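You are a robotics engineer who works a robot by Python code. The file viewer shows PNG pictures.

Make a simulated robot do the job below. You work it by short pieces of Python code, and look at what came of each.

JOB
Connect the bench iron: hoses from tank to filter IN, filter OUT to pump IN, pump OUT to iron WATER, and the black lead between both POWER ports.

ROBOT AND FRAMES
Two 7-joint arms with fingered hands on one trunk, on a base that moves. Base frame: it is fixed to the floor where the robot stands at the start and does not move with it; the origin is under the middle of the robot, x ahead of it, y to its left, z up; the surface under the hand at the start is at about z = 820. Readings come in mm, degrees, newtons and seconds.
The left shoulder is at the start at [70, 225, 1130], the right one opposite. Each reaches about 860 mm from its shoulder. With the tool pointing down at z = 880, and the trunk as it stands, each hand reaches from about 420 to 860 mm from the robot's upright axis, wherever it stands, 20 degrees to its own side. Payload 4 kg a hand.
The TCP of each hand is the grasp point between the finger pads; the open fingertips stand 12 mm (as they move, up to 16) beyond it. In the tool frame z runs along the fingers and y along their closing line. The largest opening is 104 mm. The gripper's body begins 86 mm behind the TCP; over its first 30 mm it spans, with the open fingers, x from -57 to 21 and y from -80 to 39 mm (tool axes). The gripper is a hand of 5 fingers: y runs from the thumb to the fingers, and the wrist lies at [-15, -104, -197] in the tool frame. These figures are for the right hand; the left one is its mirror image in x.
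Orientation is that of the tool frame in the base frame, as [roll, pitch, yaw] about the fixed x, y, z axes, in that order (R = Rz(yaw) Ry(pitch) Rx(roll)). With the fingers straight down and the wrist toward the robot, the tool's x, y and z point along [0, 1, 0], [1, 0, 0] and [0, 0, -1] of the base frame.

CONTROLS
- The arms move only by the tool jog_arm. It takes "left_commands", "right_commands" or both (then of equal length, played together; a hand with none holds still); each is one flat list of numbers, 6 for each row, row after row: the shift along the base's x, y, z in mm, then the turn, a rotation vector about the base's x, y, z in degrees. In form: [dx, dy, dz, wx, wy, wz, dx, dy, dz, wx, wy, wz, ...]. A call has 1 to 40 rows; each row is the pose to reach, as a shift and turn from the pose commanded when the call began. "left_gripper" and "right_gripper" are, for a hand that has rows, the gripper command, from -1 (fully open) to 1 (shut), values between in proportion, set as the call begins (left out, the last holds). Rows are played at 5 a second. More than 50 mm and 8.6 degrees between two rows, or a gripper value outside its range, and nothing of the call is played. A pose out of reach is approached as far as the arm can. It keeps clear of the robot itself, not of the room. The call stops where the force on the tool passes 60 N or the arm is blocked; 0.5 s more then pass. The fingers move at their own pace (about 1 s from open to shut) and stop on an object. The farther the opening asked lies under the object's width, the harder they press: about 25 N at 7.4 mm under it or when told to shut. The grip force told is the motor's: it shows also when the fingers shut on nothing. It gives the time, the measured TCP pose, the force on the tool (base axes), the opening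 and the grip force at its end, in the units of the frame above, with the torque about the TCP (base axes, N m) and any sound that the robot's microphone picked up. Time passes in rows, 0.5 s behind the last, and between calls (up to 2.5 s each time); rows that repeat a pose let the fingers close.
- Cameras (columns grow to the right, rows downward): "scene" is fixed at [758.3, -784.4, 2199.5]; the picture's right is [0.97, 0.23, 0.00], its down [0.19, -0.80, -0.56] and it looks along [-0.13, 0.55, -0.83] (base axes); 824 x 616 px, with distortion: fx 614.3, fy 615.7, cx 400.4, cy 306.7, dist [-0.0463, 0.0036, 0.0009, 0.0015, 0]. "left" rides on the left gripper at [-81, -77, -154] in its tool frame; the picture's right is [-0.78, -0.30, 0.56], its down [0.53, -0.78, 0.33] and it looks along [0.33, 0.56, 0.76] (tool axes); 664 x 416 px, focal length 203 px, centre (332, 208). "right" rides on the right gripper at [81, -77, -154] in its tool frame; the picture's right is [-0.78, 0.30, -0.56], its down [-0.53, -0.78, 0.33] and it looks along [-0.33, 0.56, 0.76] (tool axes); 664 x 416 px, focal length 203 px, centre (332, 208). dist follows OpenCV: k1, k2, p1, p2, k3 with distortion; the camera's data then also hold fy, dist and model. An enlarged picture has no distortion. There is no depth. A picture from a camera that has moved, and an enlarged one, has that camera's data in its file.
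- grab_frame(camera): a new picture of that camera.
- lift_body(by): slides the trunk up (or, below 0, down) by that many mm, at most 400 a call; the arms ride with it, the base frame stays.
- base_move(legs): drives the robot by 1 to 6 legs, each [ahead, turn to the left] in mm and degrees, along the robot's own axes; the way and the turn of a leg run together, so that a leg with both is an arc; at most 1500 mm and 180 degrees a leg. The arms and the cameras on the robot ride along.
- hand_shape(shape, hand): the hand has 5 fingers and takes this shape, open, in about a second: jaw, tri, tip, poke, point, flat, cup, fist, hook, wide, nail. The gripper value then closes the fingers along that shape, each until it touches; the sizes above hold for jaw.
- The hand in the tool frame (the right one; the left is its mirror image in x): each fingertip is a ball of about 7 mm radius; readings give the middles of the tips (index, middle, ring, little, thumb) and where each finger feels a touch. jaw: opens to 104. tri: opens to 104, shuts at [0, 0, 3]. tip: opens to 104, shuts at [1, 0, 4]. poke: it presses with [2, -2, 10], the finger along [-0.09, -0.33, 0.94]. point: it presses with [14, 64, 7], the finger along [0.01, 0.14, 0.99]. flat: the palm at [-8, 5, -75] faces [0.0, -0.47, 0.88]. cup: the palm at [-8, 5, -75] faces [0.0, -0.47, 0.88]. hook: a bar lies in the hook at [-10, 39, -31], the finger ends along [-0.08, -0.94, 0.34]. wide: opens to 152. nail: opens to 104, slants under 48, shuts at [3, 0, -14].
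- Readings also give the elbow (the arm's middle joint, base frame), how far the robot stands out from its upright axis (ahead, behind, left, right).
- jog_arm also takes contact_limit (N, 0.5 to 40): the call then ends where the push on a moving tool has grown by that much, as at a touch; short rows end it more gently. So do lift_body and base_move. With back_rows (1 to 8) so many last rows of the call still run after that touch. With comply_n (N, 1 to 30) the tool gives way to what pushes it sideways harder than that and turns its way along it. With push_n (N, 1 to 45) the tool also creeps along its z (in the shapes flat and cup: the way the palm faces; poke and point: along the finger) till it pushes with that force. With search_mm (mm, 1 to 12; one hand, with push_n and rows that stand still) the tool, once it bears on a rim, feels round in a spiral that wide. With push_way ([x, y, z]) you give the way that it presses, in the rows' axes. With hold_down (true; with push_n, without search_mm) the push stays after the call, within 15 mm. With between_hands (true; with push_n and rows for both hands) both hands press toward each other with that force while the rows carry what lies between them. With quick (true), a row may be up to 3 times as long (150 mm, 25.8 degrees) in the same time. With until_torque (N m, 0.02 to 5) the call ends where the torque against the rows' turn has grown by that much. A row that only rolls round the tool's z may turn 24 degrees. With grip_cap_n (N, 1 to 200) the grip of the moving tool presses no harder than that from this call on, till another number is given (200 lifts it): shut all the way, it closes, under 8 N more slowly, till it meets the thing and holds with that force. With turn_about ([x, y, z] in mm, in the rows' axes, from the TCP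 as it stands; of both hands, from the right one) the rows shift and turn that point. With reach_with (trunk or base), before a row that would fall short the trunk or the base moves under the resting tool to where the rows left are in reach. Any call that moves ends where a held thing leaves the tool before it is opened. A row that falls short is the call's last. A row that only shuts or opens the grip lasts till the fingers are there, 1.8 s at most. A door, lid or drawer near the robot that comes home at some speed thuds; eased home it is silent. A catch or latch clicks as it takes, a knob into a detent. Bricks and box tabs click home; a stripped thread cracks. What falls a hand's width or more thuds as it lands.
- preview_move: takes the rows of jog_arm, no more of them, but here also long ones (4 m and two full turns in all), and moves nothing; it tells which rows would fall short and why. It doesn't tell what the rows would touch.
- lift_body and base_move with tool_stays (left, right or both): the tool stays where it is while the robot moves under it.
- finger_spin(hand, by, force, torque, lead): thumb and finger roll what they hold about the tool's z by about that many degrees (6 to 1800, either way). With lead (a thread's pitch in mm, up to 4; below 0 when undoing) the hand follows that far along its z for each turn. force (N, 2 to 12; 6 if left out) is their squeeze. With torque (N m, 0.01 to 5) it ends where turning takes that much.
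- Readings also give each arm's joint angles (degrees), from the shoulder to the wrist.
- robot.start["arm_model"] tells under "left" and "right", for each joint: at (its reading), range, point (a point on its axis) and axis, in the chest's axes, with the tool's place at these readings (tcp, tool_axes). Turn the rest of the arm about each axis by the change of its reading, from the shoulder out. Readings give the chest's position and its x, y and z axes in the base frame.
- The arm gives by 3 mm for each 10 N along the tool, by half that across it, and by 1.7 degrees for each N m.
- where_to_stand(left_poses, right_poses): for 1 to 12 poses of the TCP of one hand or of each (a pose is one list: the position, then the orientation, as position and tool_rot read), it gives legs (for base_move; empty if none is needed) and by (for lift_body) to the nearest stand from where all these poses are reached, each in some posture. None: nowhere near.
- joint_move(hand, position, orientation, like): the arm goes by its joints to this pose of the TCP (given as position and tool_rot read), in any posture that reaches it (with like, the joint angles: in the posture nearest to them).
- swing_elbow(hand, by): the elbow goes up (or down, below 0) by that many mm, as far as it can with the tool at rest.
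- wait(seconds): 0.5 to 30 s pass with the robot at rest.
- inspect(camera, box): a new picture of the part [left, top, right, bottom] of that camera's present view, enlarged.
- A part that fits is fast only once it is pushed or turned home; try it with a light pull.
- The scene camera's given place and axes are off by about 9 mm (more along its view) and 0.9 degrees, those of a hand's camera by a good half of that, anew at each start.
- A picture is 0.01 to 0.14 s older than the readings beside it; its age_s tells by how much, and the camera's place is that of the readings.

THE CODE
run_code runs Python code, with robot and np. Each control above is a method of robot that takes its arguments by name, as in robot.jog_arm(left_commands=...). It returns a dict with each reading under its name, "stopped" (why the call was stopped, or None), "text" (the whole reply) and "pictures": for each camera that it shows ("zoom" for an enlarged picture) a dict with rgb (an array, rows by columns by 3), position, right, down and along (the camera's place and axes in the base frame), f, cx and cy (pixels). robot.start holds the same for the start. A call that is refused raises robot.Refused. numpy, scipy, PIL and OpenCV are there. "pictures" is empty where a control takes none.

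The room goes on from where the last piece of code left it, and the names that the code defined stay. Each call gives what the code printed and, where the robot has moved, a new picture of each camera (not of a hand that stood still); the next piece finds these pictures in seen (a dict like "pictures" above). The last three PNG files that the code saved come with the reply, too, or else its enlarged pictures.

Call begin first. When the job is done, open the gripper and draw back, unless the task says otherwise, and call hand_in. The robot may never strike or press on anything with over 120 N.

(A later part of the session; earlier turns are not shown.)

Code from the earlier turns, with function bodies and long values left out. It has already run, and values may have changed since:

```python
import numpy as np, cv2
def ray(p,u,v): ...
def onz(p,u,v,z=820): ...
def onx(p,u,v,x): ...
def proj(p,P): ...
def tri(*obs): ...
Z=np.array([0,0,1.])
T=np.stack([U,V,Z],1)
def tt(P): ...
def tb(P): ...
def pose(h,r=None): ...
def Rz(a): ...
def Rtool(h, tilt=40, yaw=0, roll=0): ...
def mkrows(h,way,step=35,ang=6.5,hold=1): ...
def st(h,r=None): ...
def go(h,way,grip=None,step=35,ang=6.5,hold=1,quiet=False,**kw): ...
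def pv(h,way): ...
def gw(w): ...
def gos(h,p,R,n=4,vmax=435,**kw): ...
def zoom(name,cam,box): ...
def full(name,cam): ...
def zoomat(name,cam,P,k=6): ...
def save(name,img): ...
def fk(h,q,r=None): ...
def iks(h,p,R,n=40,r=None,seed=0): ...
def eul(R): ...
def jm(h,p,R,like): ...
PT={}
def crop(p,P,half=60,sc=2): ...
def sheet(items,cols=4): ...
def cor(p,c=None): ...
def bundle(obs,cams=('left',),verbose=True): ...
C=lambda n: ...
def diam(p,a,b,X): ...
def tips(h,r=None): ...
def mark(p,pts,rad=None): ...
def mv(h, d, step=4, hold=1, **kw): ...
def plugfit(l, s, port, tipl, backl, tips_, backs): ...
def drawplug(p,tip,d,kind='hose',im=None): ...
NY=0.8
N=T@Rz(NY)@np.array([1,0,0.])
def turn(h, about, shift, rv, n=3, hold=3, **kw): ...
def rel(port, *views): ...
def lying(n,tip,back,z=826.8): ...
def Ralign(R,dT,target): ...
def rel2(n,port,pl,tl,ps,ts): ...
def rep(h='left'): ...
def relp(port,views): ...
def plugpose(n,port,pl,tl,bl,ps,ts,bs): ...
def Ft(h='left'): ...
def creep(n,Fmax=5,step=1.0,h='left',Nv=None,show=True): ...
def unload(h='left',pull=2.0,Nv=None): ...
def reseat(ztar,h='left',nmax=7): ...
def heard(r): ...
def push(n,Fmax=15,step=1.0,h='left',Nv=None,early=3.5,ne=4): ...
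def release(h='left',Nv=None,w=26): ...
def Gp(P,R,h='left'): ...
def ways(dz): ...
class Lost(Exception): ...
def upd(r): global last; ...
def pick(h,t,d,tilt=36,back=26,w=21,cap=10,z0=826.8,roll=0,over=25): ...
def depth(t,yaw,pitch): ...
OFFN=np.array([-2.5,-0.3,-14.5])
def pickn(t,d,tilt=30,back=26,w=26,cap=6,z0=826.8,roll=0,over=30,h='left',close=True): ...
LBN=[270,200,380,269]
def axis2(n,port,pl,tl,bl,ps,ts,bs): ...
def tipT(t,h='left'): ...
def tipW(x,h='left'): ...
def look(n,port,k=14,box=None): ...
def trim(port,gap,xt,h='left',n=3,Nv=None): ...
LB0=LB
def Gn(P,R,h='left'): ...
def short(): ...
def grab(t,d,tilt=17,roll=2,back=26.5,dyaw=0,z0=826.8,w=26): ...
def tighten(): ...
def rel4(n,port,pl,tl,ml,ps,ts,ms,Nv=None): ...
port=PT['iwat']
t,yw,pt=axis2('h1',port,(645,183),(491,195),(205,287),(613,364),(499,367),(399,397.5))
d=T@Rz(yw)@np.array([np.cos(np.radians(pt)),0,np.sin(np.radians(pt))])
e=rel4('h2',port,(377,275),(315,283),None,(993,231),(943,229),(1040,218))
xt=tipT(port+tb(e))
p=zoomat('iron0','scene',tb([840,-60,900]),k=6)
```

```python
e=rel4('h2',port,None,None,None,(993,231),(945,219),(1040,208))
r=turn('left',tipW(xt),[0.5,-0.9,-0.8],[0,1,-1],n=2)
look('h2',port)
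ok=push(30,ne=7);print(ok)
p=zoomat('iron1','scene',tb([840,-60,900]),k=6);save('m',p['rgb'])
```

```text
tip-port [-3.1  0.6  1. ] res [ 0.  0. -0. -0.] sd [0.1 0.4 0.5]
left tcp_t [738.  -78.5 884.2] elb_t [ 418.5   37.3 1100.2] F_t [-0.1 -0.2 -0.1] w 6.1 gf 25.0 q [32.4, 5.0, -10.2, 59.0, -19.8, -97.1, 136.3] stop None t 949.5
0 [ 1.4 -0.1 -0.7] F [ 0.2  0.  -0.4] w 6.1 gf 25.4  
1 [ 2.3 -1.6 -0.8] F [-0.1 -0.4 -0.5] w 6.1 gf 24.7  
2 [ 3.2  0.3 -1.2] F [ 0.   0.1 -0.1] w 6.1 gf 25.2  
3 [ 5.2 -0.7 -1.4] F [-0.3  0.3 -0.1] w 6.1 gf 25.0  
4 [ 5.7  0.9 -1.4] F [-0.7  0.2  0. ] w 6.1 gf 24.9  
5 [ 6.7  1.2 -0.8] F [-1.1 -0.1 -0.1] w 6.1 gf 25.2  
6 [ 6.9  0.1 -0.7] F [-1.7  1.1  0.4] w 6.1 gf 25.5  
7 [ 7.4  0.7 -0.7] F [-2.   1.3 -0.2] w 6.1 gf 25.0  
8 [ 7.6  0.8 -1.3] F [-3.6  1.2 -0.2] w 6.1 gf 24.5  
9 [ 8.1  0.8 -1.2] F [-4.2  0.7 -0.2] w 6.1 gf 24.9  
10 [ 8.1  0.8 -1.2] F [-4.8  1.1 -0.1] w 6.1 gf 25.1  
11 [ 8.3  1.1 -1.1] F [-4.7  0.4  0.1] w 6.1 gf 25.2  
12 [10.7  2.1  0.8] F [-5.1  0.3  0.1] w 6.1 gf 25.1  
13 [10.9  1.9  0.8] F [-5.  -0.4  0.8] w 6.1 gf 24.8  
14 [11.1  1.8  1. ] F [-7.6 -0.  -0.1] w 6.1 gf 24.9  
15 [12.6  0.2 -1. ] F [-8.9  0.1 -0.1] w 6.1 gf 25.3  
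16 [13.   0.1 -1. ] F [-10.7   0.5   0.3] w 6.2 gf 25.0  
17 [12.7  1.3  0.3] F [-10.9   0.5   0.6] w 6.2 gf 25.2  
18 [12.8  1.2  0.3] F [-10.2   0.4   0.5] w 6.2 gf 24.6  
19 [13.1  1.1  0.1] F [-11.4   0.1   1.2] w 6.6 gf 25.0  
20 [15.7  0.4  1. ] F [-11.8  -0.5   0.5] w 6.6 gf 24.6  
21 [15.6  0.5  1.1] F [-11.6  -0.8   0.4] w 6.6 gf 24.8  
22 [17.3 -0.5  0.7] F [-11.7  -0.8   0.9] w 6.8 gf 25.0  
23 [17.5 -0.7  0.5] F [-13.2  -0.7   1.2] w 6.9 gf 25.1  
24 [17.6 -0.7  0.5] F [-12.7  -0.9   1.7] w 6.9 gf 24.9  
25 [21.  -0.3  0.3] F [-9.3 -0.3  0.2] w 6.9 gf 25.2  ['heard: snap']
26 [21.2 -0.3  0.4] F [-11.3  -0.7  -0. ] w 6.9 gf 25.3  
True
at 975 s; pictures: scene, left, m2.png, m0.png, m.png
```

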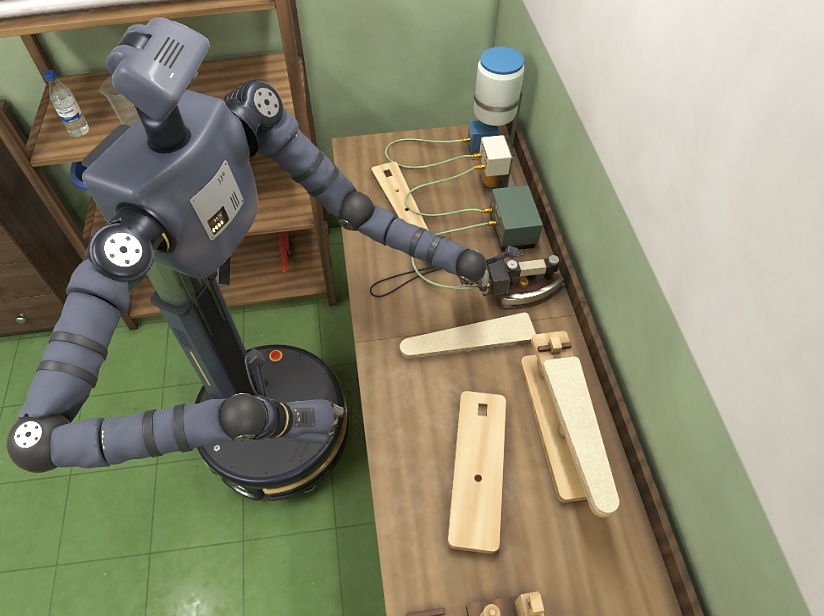

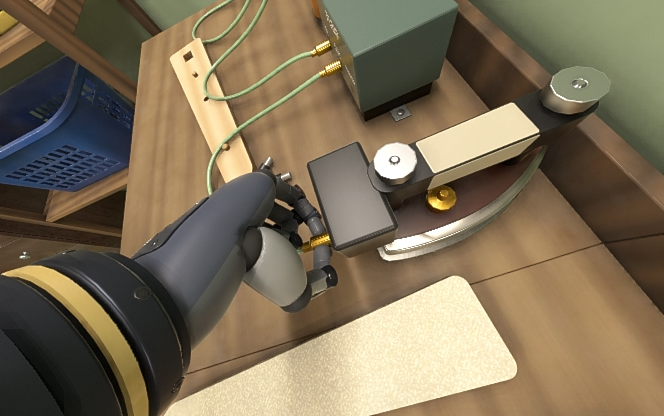

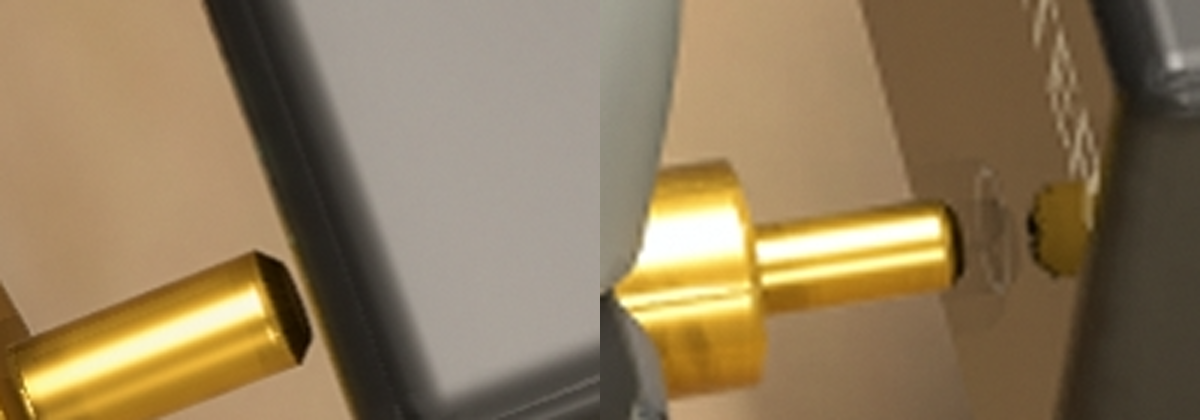

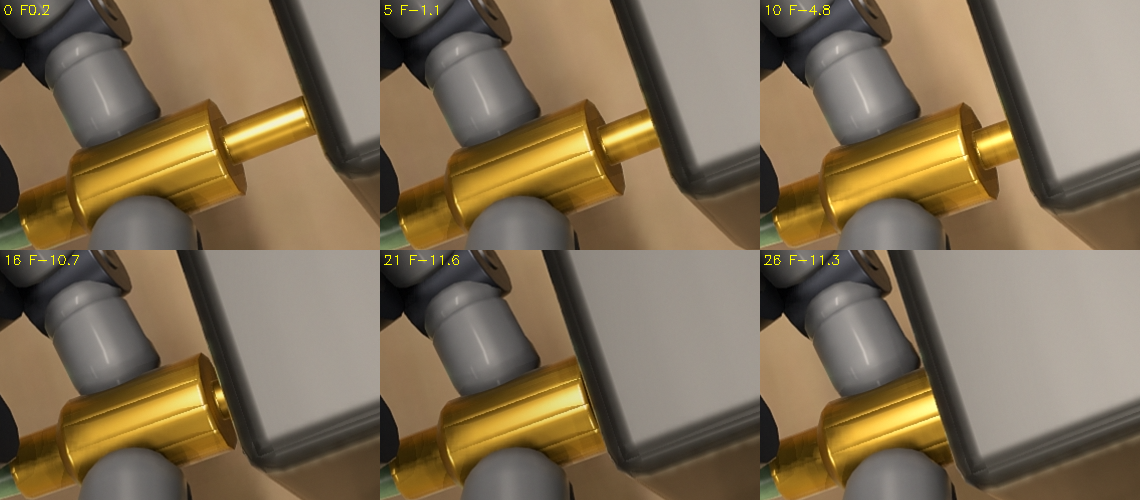

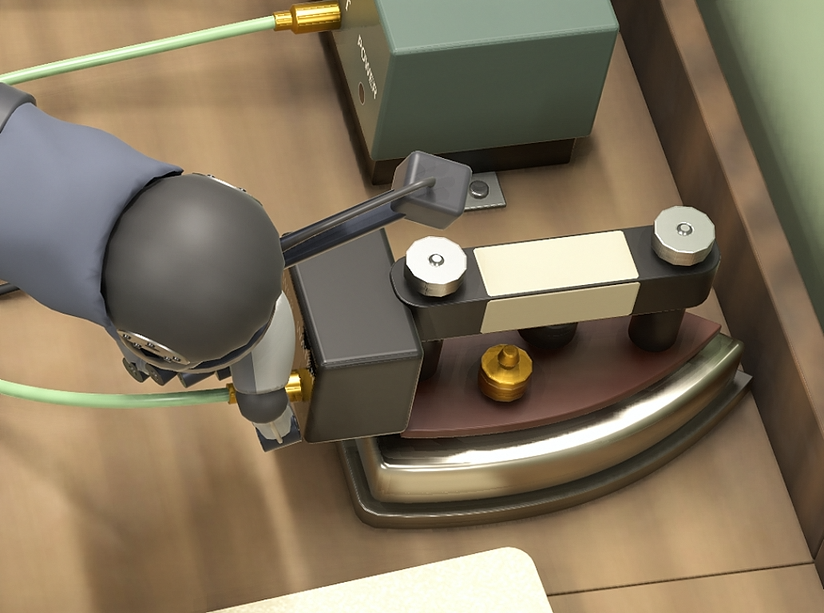

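```python
release(w=26)
R=Rtool('left',20,-30)
r=go('left',[(tb([700,-60,950]),None),(tb([640,250,1020]),R)],step=20);short()
p=zoomat('iron2','scene',tb([770,-55,900]),k=14);save('m',p['rgb'])
p=zoomat('b','scene',tb([660,40,827]),k=5);save('m2',p['rgb'])
p=zoomat('a','scene',tb([690,48,827]),k=16);save('m0',p['rgb'])
```

```text
[-0.1  0.  -0.1] [-8.3 -1.3  1.2] 
[-0.7  0.3  0. ] [-3.2 -1.7  1.3] 
[-2.   0.7  0. ] [ 0.1 -2.3  1.4] 
[-2.1  0.6  0.1] [ 1.1 -2.3  0.1] 
[-2.1  0.6  0.1] [ 1.  -2.1  0.1] 
[-2.4  0.7  0.2] [ 2.8 -2.   0.2] 
left tcp_t [735.9 -77.2 925.3] elb_t [ 424.2   42.7 1100.4] F_t [0.6 0.1 0.4] w 26.0 gf 0.0 q [32.2, 6.4, -10.7, 67.0, -18.9, -104.2, 133.7] stop None t 984.7
left tcp_t [ 639.6  249.5 1017.3] elb_t [ 251.6  356.7 1143.3] F_t [-0.1 -0.4 -0.4] w 26.0 gf 0.1 q [-31.8, 38.2, 29.5, 124.7, 9.2, -86.1, 97.1] stop None t 989.3
at 989 s; pictures: scene, left, m.png, m2.png, m0.png
```

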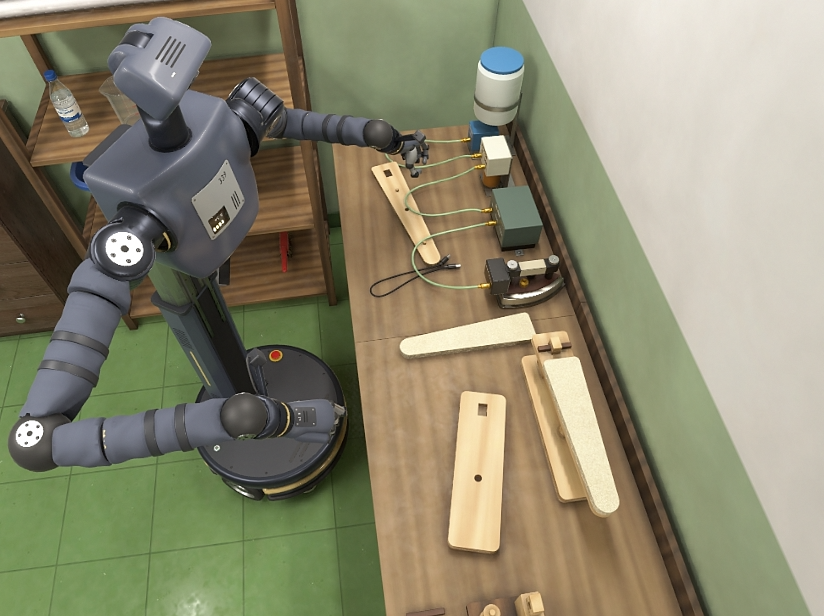

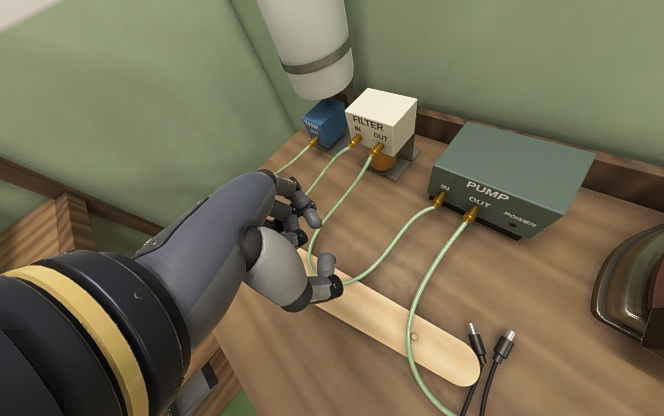

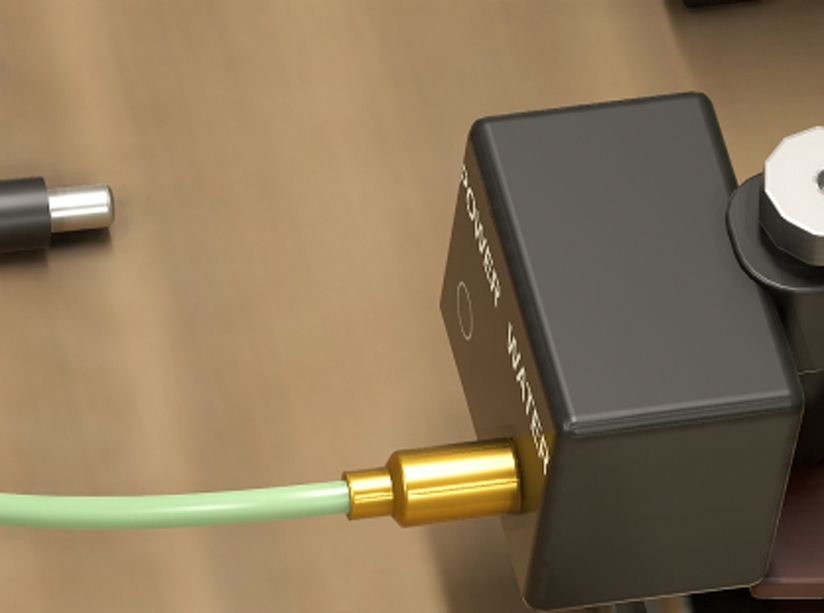

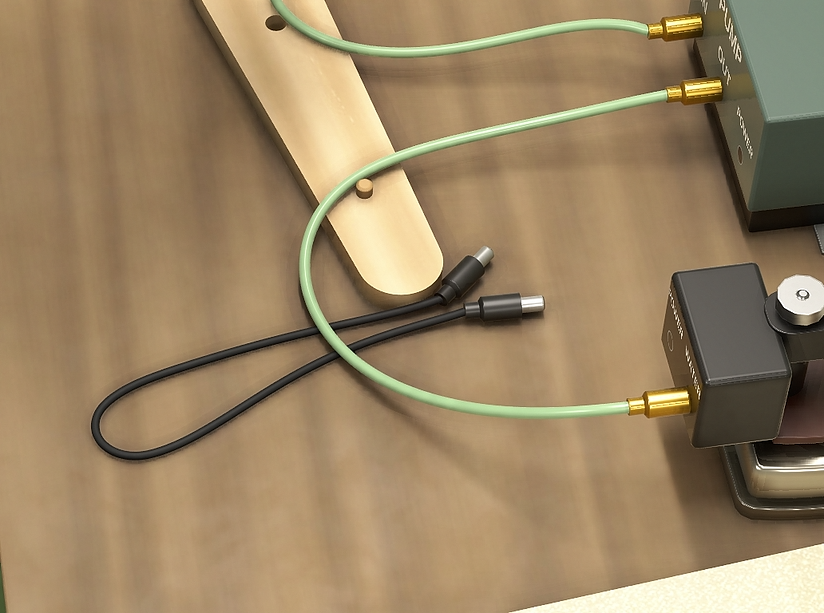

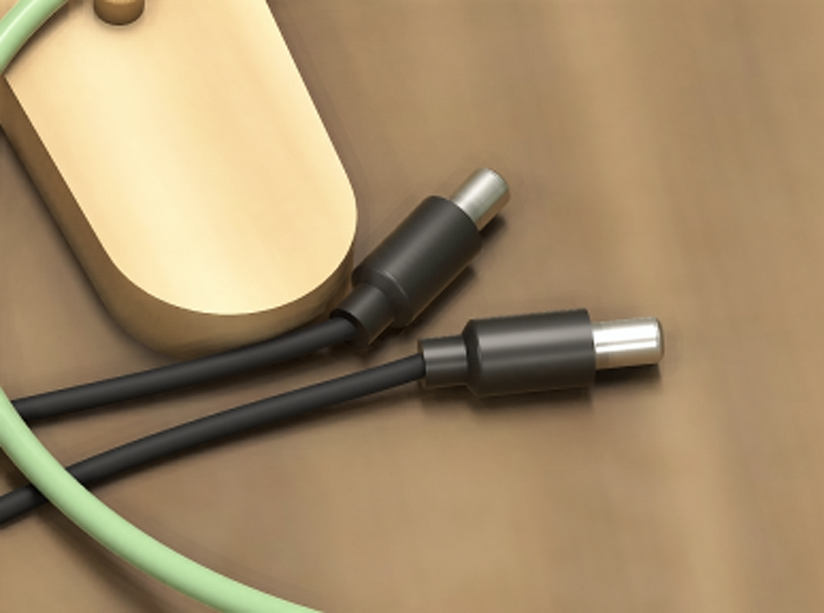

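```python
tG,dG,yG=lying('a',(660,339),(421,364))
tH,dH,yH=lying('a',(497,180),(352,325))
print('board',[tt(onz(C('a'),*q,834)) for q in [(270,10),(320,110),(355,205),(340,265),(290,305),(220,314)]])
PT['ipow0']=PT['ipow'].copy()
q=C('iron2');o,dd=ray(q,465,310);PT['ipow']=o+dd*(898.7-o[2])/dd[2];print(tt(PT['ipow']))
r=upd(robot.hand_shape(shape='tip',hand='left'))
R=Rtool('left',15,yG+2,0);G=tG-dG*24
way=[(Gp(tt(G)+[-10,0,130],R),R),(Gp(tt(G)+[0,0,24],R),R)]
pv('left',way)
r=mv('left',[0,0,0],grip=gw(21),hold=4,quiet=True)
r=go('left',way,step=20,hold=3);short();rep()
p=zoom('a','left',LB0);save('m',drawplug(p,tG,dG))
```

```text
tip [724.   53.4 826.8] len 45.78778405852023 yaw 0.02204125159734178
tip [700.1  95.7 826.8] len 45.708270329355734 yaw 43.242882260422114
board [array([662.5, 137.4, 834. ]), array([668. , 111.4, 834. ]), array([670.8,  87.4, 834. ]), array([665.6,  73.4, 834. ]), array([654.7,  65. , 834. ]), array([641.3,  64.6, 834. ])]
[770.8 -36.2 898.7]
every row is in reach
left fingertips at the last pose, as now bent (base frame): [[610.0, 359.0, 854.0], [615.0, 292.0, 899.0], [600.0, 282.0, 903.0], [589.0, 277.0, 906.0], [657.0, 252.0, 854.0]]
left tcp_t [698.9  54.8 855.2] elb_t [ 365.3  100.2 1062.4] F_t [ 0.5 -0.2  0. ] w 23.1 gf 0.1 q [16.5, 8.6, -0.6, 73.2, -30.5, -97.8, 123.8] stop None t 996.6
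   tips [-0.3, 17.3, 3.7] [0.9, -19.0, 2.9] touch [] z [np.float64(851.7), np.float64(852.1)]
at 997 s; pictures: scene, left, m.png
```

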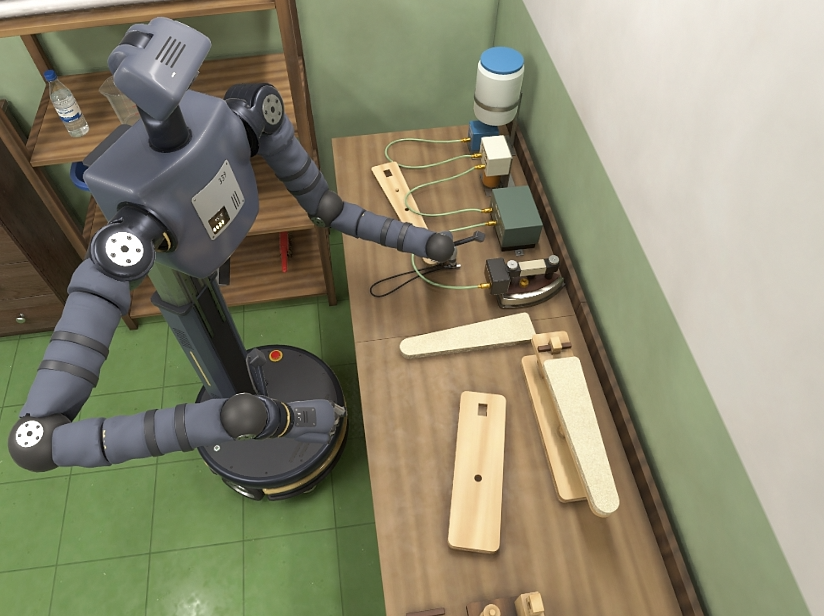

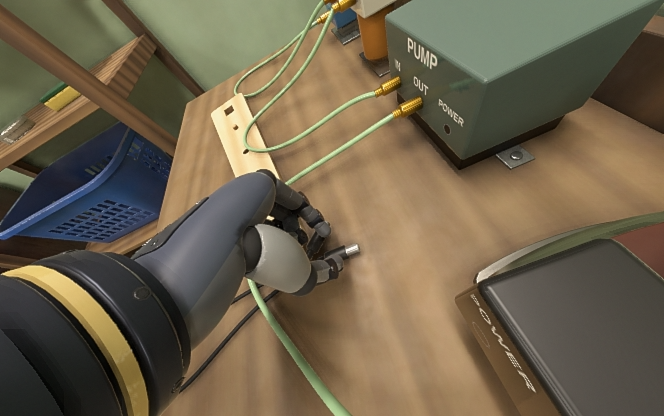

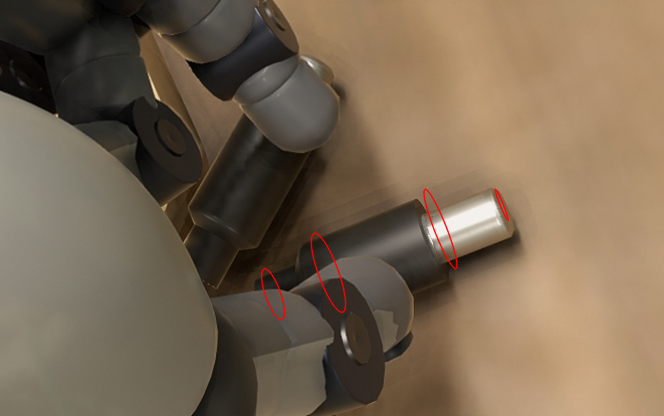

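```python
tG2=onz(C('a'),506,211,826.8);print(tt(tG2))
r=pick('left',tG2,dG,tilt=15,back=23.5,w=19,cap=6,over=20)
save('m',zoom('tmp','left',LB0)['rgb'])
r=mv('left',[0,0,6],step=2,hold=2);rep()
save('m2',zoom('tmp','left',LB0)['rgb'])
```

```text
[723.7  52.  826.8]
G [700.2  51.9 826.8] [array([702.1,  70. , 828.6]), array([701.4,  36. , 830. ])]
   tips [-0.5, 17.5, 4.5] [-0.1, -16.5, 2.9] touch [(4, [4.5, -19.2, 10.8])] z [np.float64(828.6), np.float64(830.0)]
left tcp_t [700.4  52.6 833.3] elb_t [ 366.9  100.4 1063.5] F_t [-0.2 -0.6  3. ] w 9.1 gf 3.0 q [16.4, 9.1, -2.1, 69.1, -29.4, -93.6, 125.5] stop None t 1003.8
   tips [-1.6, 13.1, 3.7] [-0.4, -12.7, 3.0] touch [(0, [-1.1, 8.4, 5.1]), (4, [1.0, -9.8, 6.0])] z [np.float64(830.2), np.float64(830.5)]
left tcp_t [700.4  52.7 833. ] elb_t [ 366.9  100.4 1063.5] F_t [ 0.5 -0.3  2.6] w 9.9 gf 6.1 q [16.5, 9.1, -2.2, 69.1, -29.4, -93.5, 125.5] stop None t 1004.9
   tips [-1.0, 12.3, 3.7] [-0.4, -12.7, 3.0] touch [(0, [-0.8, 8.8, 4.9]), (4, [0.8, -7.3, 5.3])] z [np.float64(829.7), np.float64(830.2)]
left tcp_t [700.2  52.  836.6] elb_t [ 366.9  100.6 1062.4] F_t [-0.1  0.8  0.1] w 8.4 gf 3.1 q [16.3, 9.2, -2.1, 70.1, -29.4, -94.3, 124.9] stop None t 1006.0
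   tips [-0.9, 12.9, 4.0] [-0.4, -12.7, 3.0] touch [(0, [1.2, 8.1, 5.3]), (4, [0.3, -6.7, 4.3])] z [np.float64(833.0), np.float64(833.8)]
at 1006 s; pictures: scene, left, m.png, m2.png
```

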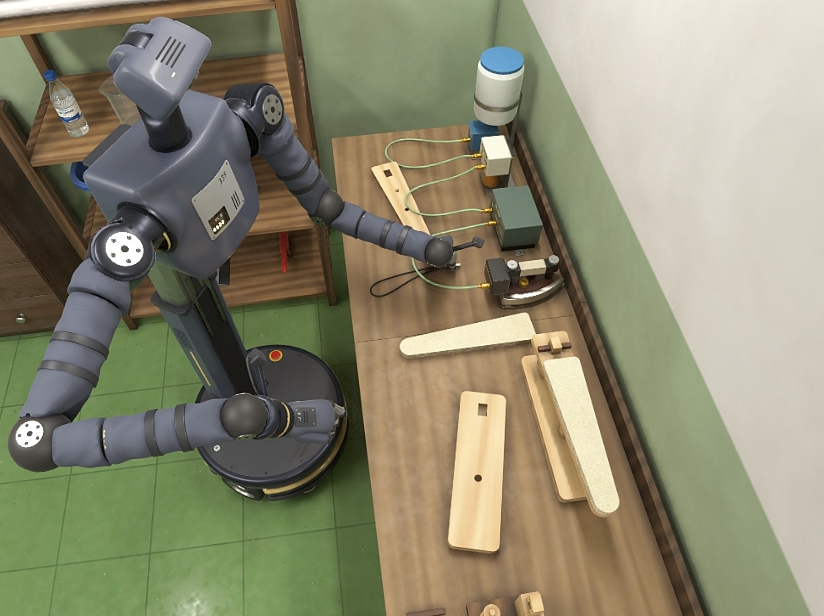

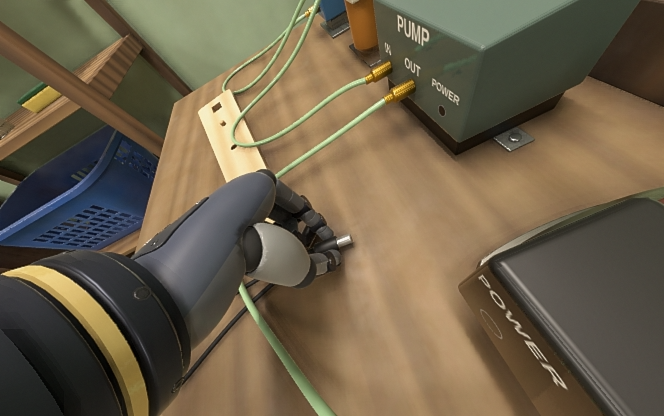

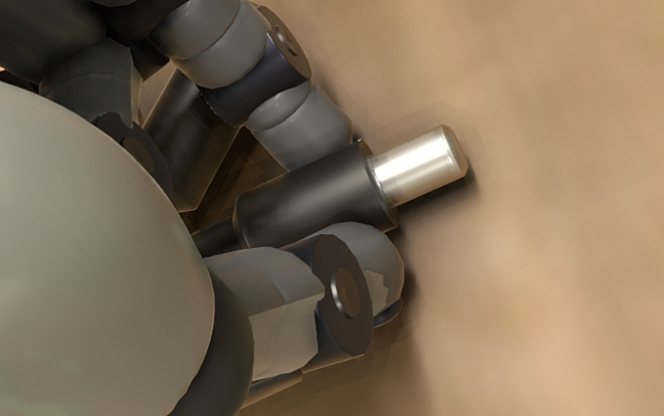

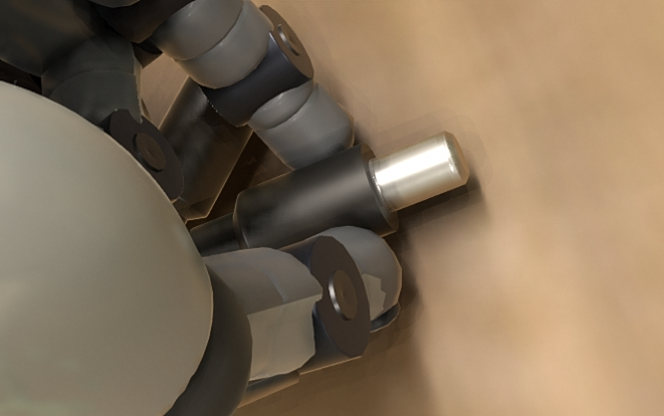

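```python
R=Rtool('left',15,-12,0)
r=go('left',[(Gp([716,22,833.5],R),R)],step=3,ang=2,hold=2);rep()
r=mv('left',[0,0,-6],step=1,contact_limit=1.5);rep()
r=mv('left',[0,0,0],grip=gw(22),hold=6,quiet=True)
r=mv('left',[-10,0,70],step=8,hold=1)
r=upd(robot.hand_shape(shape='nail',hand='left'))
r=mv('left',[0,0,0],grip=gw(26),hold=6,quiet=True)
p=zoomat('a','left',tb([716,22,827]),k=4);save('m',p['rgb'])
```

```text
left tcp_t [714.7  25.6 837.3] elb_t [ 377.2  112.5 1068.6] F_t [ 0.1 -0.6 -0.6] w 8.2 gf 2.9 q [17.2, 11.8, -9.0, 69.6, -25.5, -89.6, 120.4] stop None t 1008.7
   tips [-0.9, 12.9, 4.0] [-0.7, -12.5, 3.9] touch [(0, [-1.0, 8.1, 5.0]), (4, [-1.0, -6.8, 4.0])] z [np.float64(833.7), np.float64(833.7)]
left tcp_t [713.9  24.1 833.4] elb_t [ 376.2  108.7 1067.9] F_t [0.1 0.4 0.6] w 9.1 gf 3.0 q [17.3, 11.7, -8.9, 68.8, -25.6, -88.9, 120.8] stop stopped in row 7 (left hand): the force on the tool changed by as much as was asked; the commanded pose now lies on the row's line, as far along as the tool got t 1010.8
   tips [-0.9, 12.9, 4.0] [0.2, -13.0, 3.6] touch [(0, [-0.5, 7.3, 5.8]), (4, [-0.3, -6.9, 3.7])] z [np.float64(829.8), np.float64(829.8)]
left tcp_t [703.8  24.9 902.8] elb_t [ 372.6  120.8 1066.6] F_t [-0.7  0.4  0.5] w 24.0 gf 0.0 q [15.3, 12.7, -7.4, 84.4, -25.7, -100.6, 113.8] stop None t 1015.4
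at 1019 s; pictures: scene, left, m.png
```

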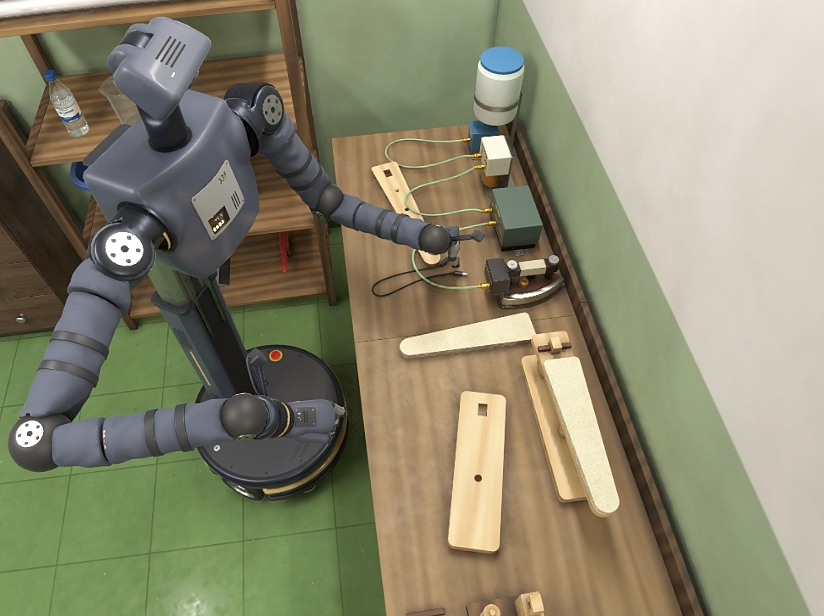

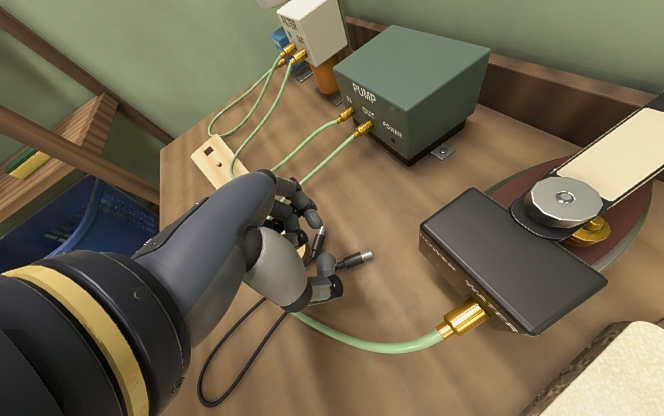

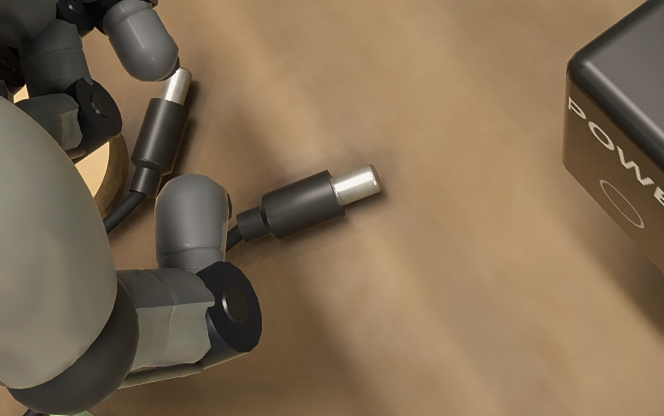

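```python
t,d,yaw=lying('a',(378,178),(241,227))
R=Rtool('left',17,yaw+3,2);G=t-d*26.5
r=go('left',[(G-R@OFFN+Z*22,R)],step=10,hold=3,contact_limit=4);short()
p=zoom('a','left',LBN);save('m',drawplug(p,t,d))
```

```text
tip [735.5  16.8 826.8] len 46.358734501167 yaw -14.977011513193148
left tcp_t [713.1  23.7 834.4] elb_t [ 369.7  106.9 1063.8] F_t [0.1 0.  0. ] w 25.7 gf 0.0 q [16.3, 11.2, -9.7, 69.7, -28.3, -88.6, 122.8] stop None t 1022.6
at 1023 s; pictures: scene, left, m.png
```

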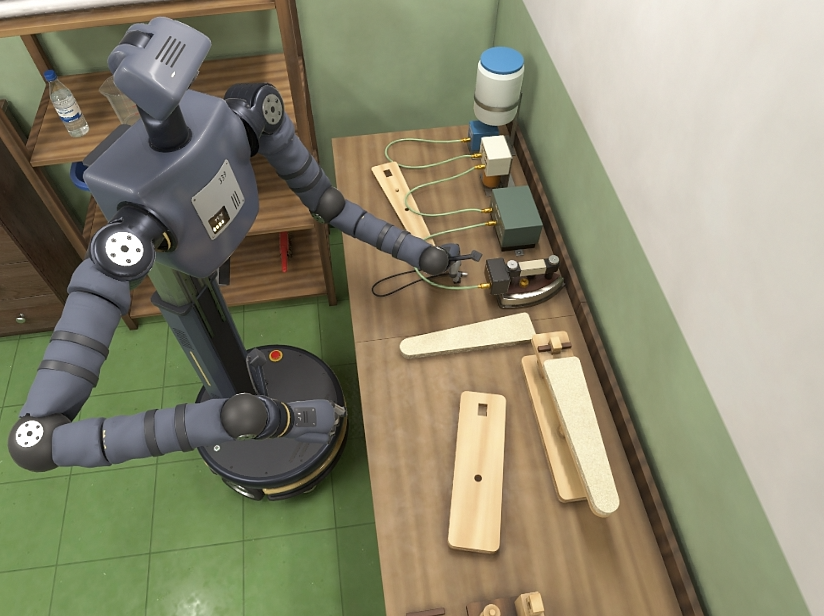

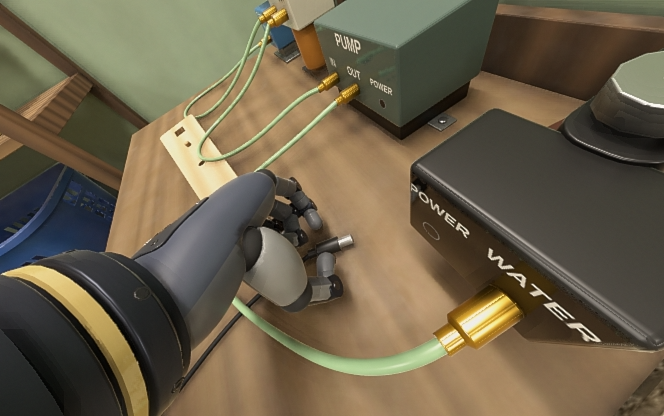

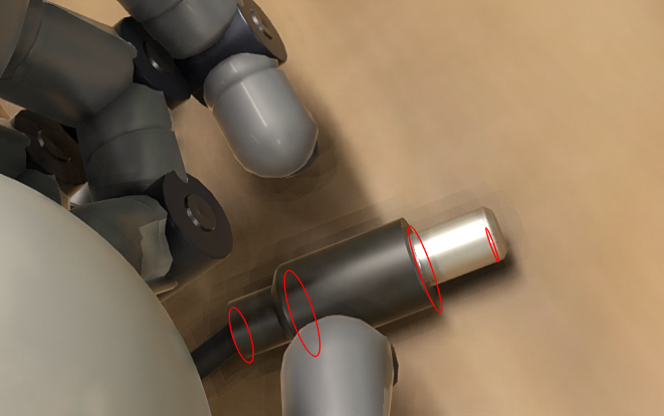

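```python
t,d,yaw=lying('a',(499,233),(237,327))
grab(t,d,dyaw=3,back=26)
tighten()
```

```text
tip [736.8  17.9 826.8] len 46.41574820495217 yaw -15.043997417206187
G [711.7  24.7 826.8] [array([716.1,  43.7, 828.3]), array([707.1,   4.1, 828.5])]
   tips [-2.1, 20.2, -13.3] [-2.1, -20.4, -14.7] touch [(4, [1.6, -23.1, -7.3])] z [np.float64(828.3), np.float64(828.5)]
left tcp_t [714.5  24.  812.8] elb_t [ 377.5  116.  1067.6] F_t [-0.1  0.1  2. ] w 9.7 gf 4.9 q [17.3, 12.6, -12.9, 64.9, -25.9, -85.6, 126.4] stop None t 1029.9
   tips [-4.5, 11.3, -13.3] [-2.6, -14.4, -15.0] touch [(0, [-5.2, 6.9, -13.2]), (4, [-4.0, -9.3, -13.9])] z [np.float64(827.2), np.float64(827.5)]
left tcp_t [713.8  24.9 820.4] elb_t [ 376.7  114.1 1068. ] F_t [0.3 0.2 0.3] w 10.1 gf 3.1 q [16.9, 12.8, -12.7, 66.6, -25.8, -86.7, 125.6] stop None t 1031.2
   tips [-3.2, 11.4, -13.0] [-3.1, -14.7, -14.9] touch [(0, [-2.9, 6.1, -12.3]), (4, [-1.6, -8.6, -14.1])] z [np.float64(834.1), np.float64(835.1)]
8.6 4.4
   tips [-3.2, 11.4, -13.0] [-2.6, -13.3, -14.9] touch [(0, [-3.1, 5.9, -13.1]), (4, [-2.6, -9.9, -13.9])] z [np.float64(834.1), np.float64(835.0)]
8.6 7.3
   tips [-3.2, 11.4, -13.0] [-2.6, -13.3, -14.9] touch [(0, [-3.0, 6.3, -12.4]), (4, [-1.9, -9.1, -13.8])] z [np.float64(834.1), np.float64(835.0)]
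8.1 11.4
   tips [-3.6, 9.4, -12.7] [-2.6, -13.3, -14.9] touch [(0, [-3.1, 6.1, -12.7]), (4, [-2.5, -9.2, -14.1])] z [np.float64(833.9), np.float64(835.0)]
at 1035 s; pictures: scene, left, m0.png, m.png, m2.png
```

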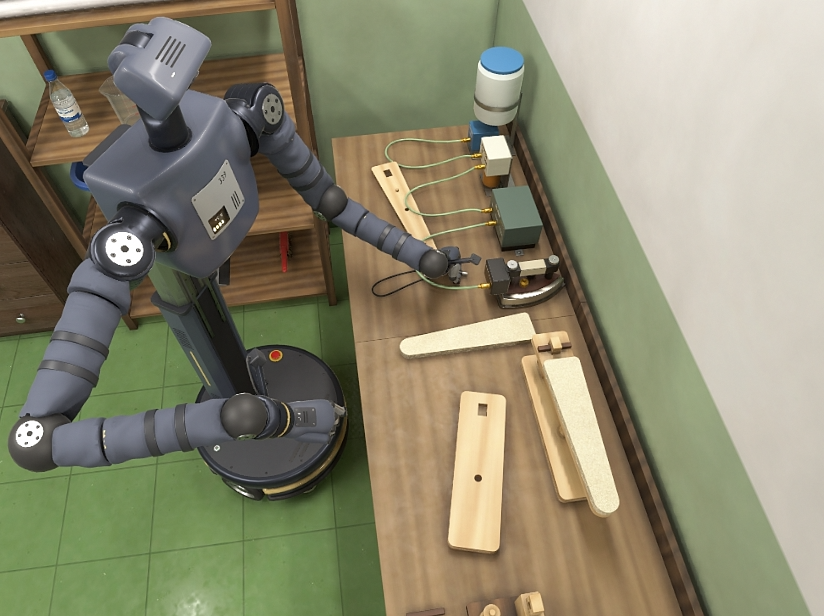

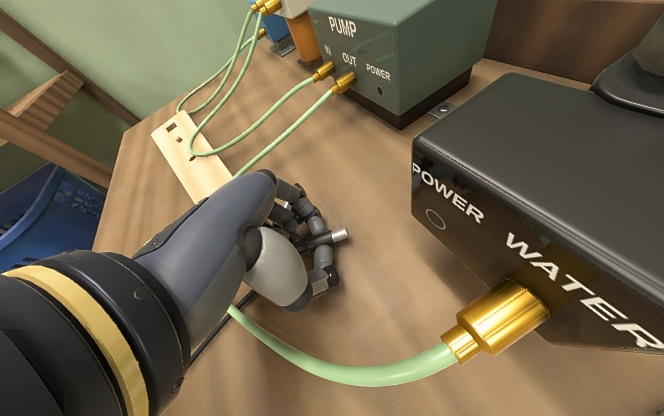

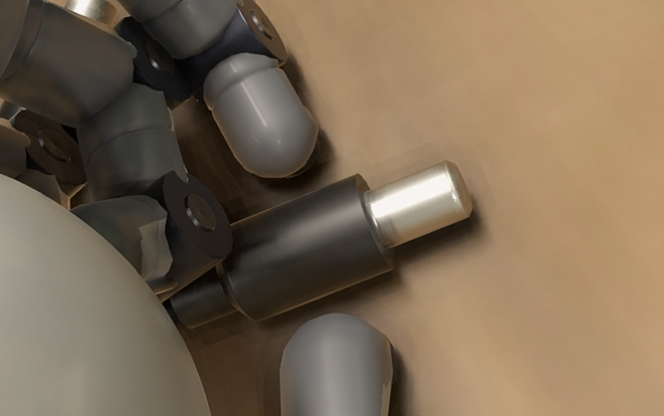

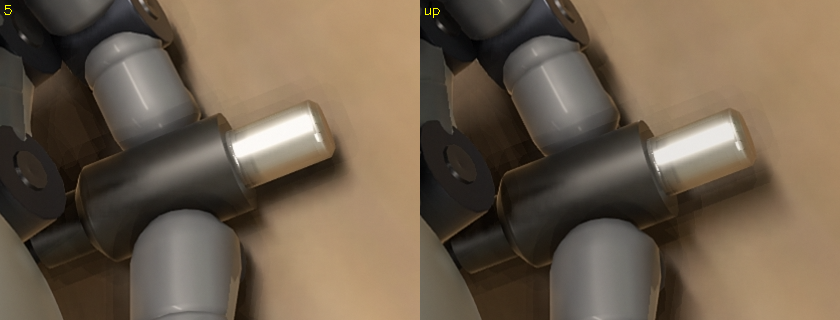

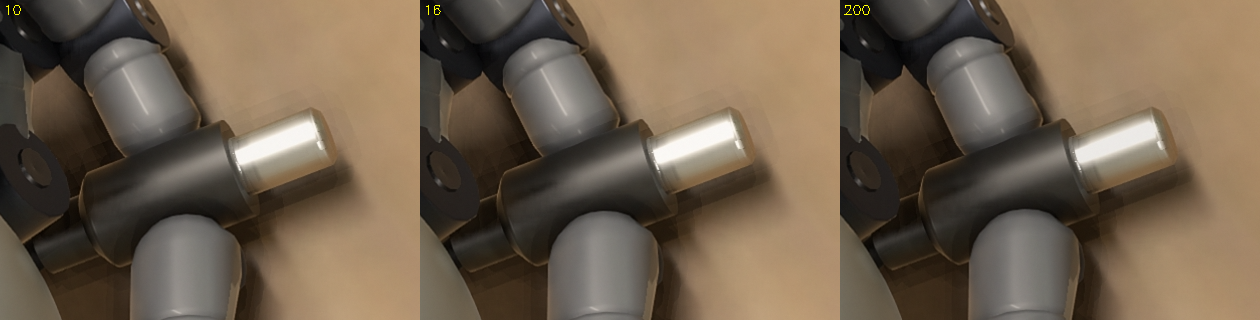

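```python
r=mv('left',[0,0,-10],step=1,contact_limit=1.5);rep()
r=mv('left',[0,0,0],grip=gw(25),hold=6,quiet=True)
r=mv('left',[-2,0.5,3],step=2,hold=2,quiet=True)
r=mv('left',[0,0,-8],step=0.8,contact_limit=2);rep()
save('m0',zoom('tmp','left',LBN)['rgb'])
r=mv('left',[0,0,0],hold=10,grip=1,grip_cap_n=5,push_n=3.5,push_way=[0,0,-1]);rep()
tighten()
r=mv('left',[0,0,8],step=2,hold=2);rep()
save('m',zoom('tmp','left',LBN)['rgb'])
```

```text
left tcp_t [714.5  24.6 813.6] elb_t [ 376.6  112.4 1063.5] F_t [0.2 0.2 1. ] w 8.2 gf 11.8 q [17.2, 12.5, -12.8, 65.1, -26.0, -85.7, 126.2] stop stopped in row 9 (left hand): the force on the tool changed by as much as was asked; the commanded pose now lies on the row's line, as far along as the tool got t 1037.5
   tips [-3.6, 9.4, -12.7] [-2.6, -13.3, -14.9] touch [(0, [-3.1, 5.1, -12.8]), (4, [-2.1, -9.6, -13.7])] z [np.float64(827.1), np.float64(828.2)]
left tcp_t [712.   24.8 813. ] elb_t [ 376.2  113.2 1066.5] F_t [1.  0.1 1.7] w 25.1 gf 0.1 q [16.9, 12.5, -12.7, 65.5, -26.1, -85.8, 126.1] stop stopped in row 6 (left hand): the force on the tool changed by as much as was asked; the commanded pose now lies on the row's line, as far along as the tool got t 1042.6
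   tips [-1.8, 20.4, -13.9] [-1.9, -20.1, -15.2] touch [(4, [1.9, -23.0, -7.2])] z [np.float64(827.4), np.float64(827.5)]
left tcp_t [711.1  24.5 813.3] elb_t [ 375.2  113.5 1067.6] F_t [-0.3 -0.3  3.6] w 10.9 gf 4.5 q [16.9, 12.4, -12.6, 65.3, -26.2, -85.6, 126.3] stop None t 1046.3
   tips [-3.7, 12.3, -14.7] [-3.1, -13.8, -15.9] touch [(0, [-3.0, 7.4, -14.0]), (4, [-1.7, -10.5, -11.8])] z [np.float64(828.8), np.float64(829.0)]
9.3 10.0
   tips [-4.7, 11.2, -14.8] [-2.8, -13.3, -16.0] touch [(0, [-5.2, 7.2, -13.9]), (4, [-1.4, -9.6, -13.7])] z [np.float64(829.0), np.float64(828.9)]
8.5 15.9
   tips [-4.2, 9.8, -14.2] [-2.8, -13.3, -16.0] touch [(0, [-4.1, 5.4, -13.8]), (4, [-1.5, -10.5, -13.9])] z [np.float64(828.4), np.float64(829.0)]
8.6 25.5
   tips [-2.9, 10.3, -13.8] [-4.9, -13.4, -16.3] touch [(0, [-3.7, 5.8, -14.4]), (4, [-4.2, -7.6, -15.7])] z [np.float64(827.1), np.float64(829.4)]
left tcp_t [711.6  24.7 818.9] elb_t [ 376.1  116.8 1068.6] F_t [ 0.1  0.2 -0. ] w 8.0 gf 11.5 q [16.5, 12.5, -12.4, 66.8, -26.2, -86.7, 125.5] stop None t 1051.5
   tips [-5.1, 9.8, -12.4] [-4.5, -12.9, -14.8] touch [(0, [-5.0, 5.6, -14.0]), (4, [-3.8, -9.2, -13.7])] z [np.float64(832.5), np.float64(834.0)]
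at 1052 s; pictures: scene, m0.png, m2.png, m.png
```

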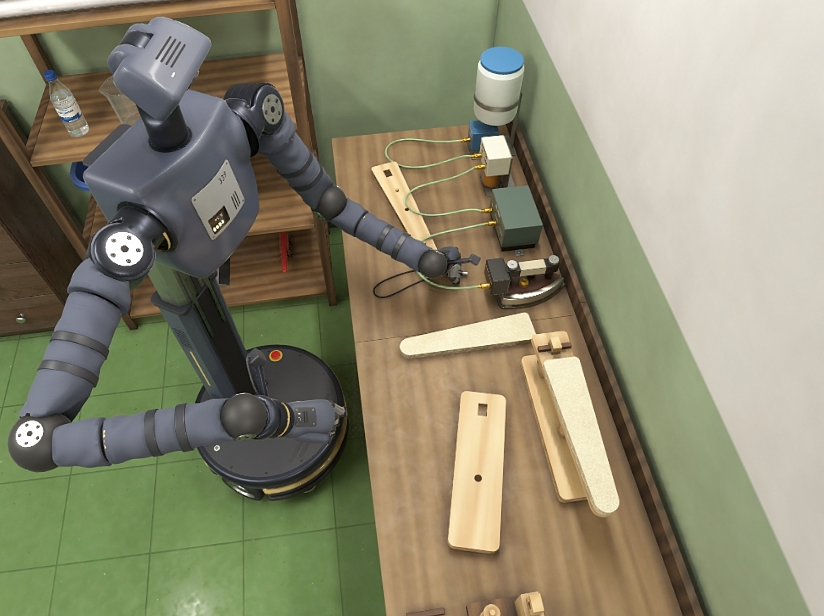

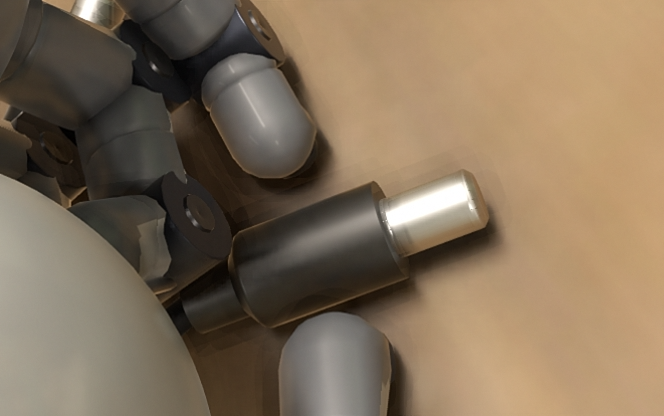

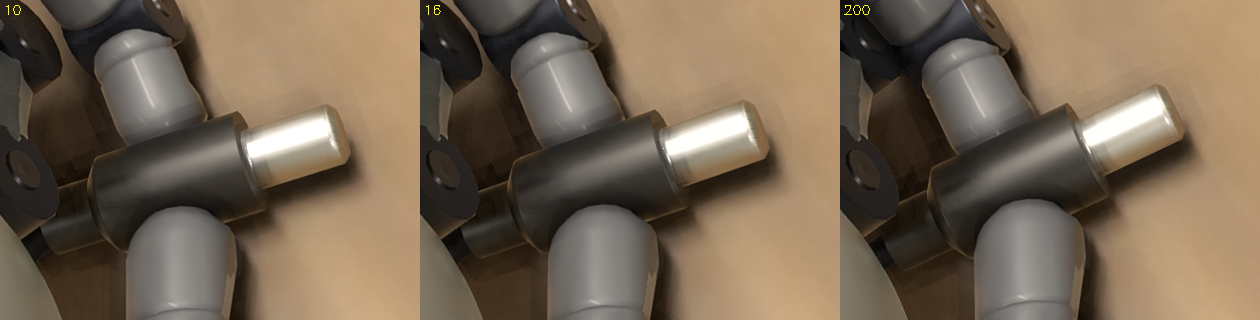

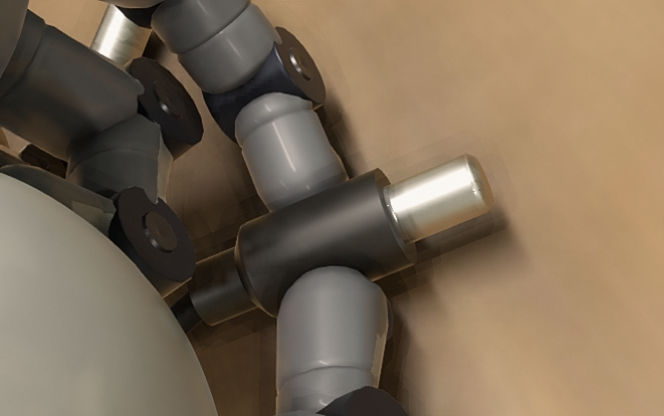

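```python
r=mv('left',[0,0,0],grip=gw(4.5),hold=5);rep()
r=mv('left',[0,0,0],grip=1,hold=6);rep()
save('m',zoom('tmp','left',LBN)['rgb'])
```

```text
left tcp_t [711.6  24.5 818.9] elb_t [ 376.1  116.8 1068.6] F_t [-0.  -0.  -0.2] w 8.9 gf 6.8 q [16.6, 12.5, -12.4, 66.8, -26.2, -86.6, 125.6] stop None t 1052.9
   tips [-4.0, 11.3, -13.3] [-4.5, -12.9, -14.8] touch [(0, [-3.5, 5.9, -13.8]), (4, [-2.3, -8.8, -13.9])] z [np.float64(833.1), np.float64(834.0)]
left tcp_t [711.6  24.5 818.9] elb_t [ 376.1  116.8 1068.6] F_t [-0.2  0.1  0. ] w 8.9 gf 11.7 q [16.6, 12.5, -12.4, 66.8, -26.2, -86.6, 125.6] stop None t 1054.5
   tips [-3.0, 11.1, -14.1] [-4.5, -12.9, -14.8] touch [(0, [-3.6, 6.6, -13.9]), (4, [-4.3, -9.3, -15.2])] z [np.float64(833.6), np.float64(834.0)]
at 1055 s; pictures: scene, m.png
```

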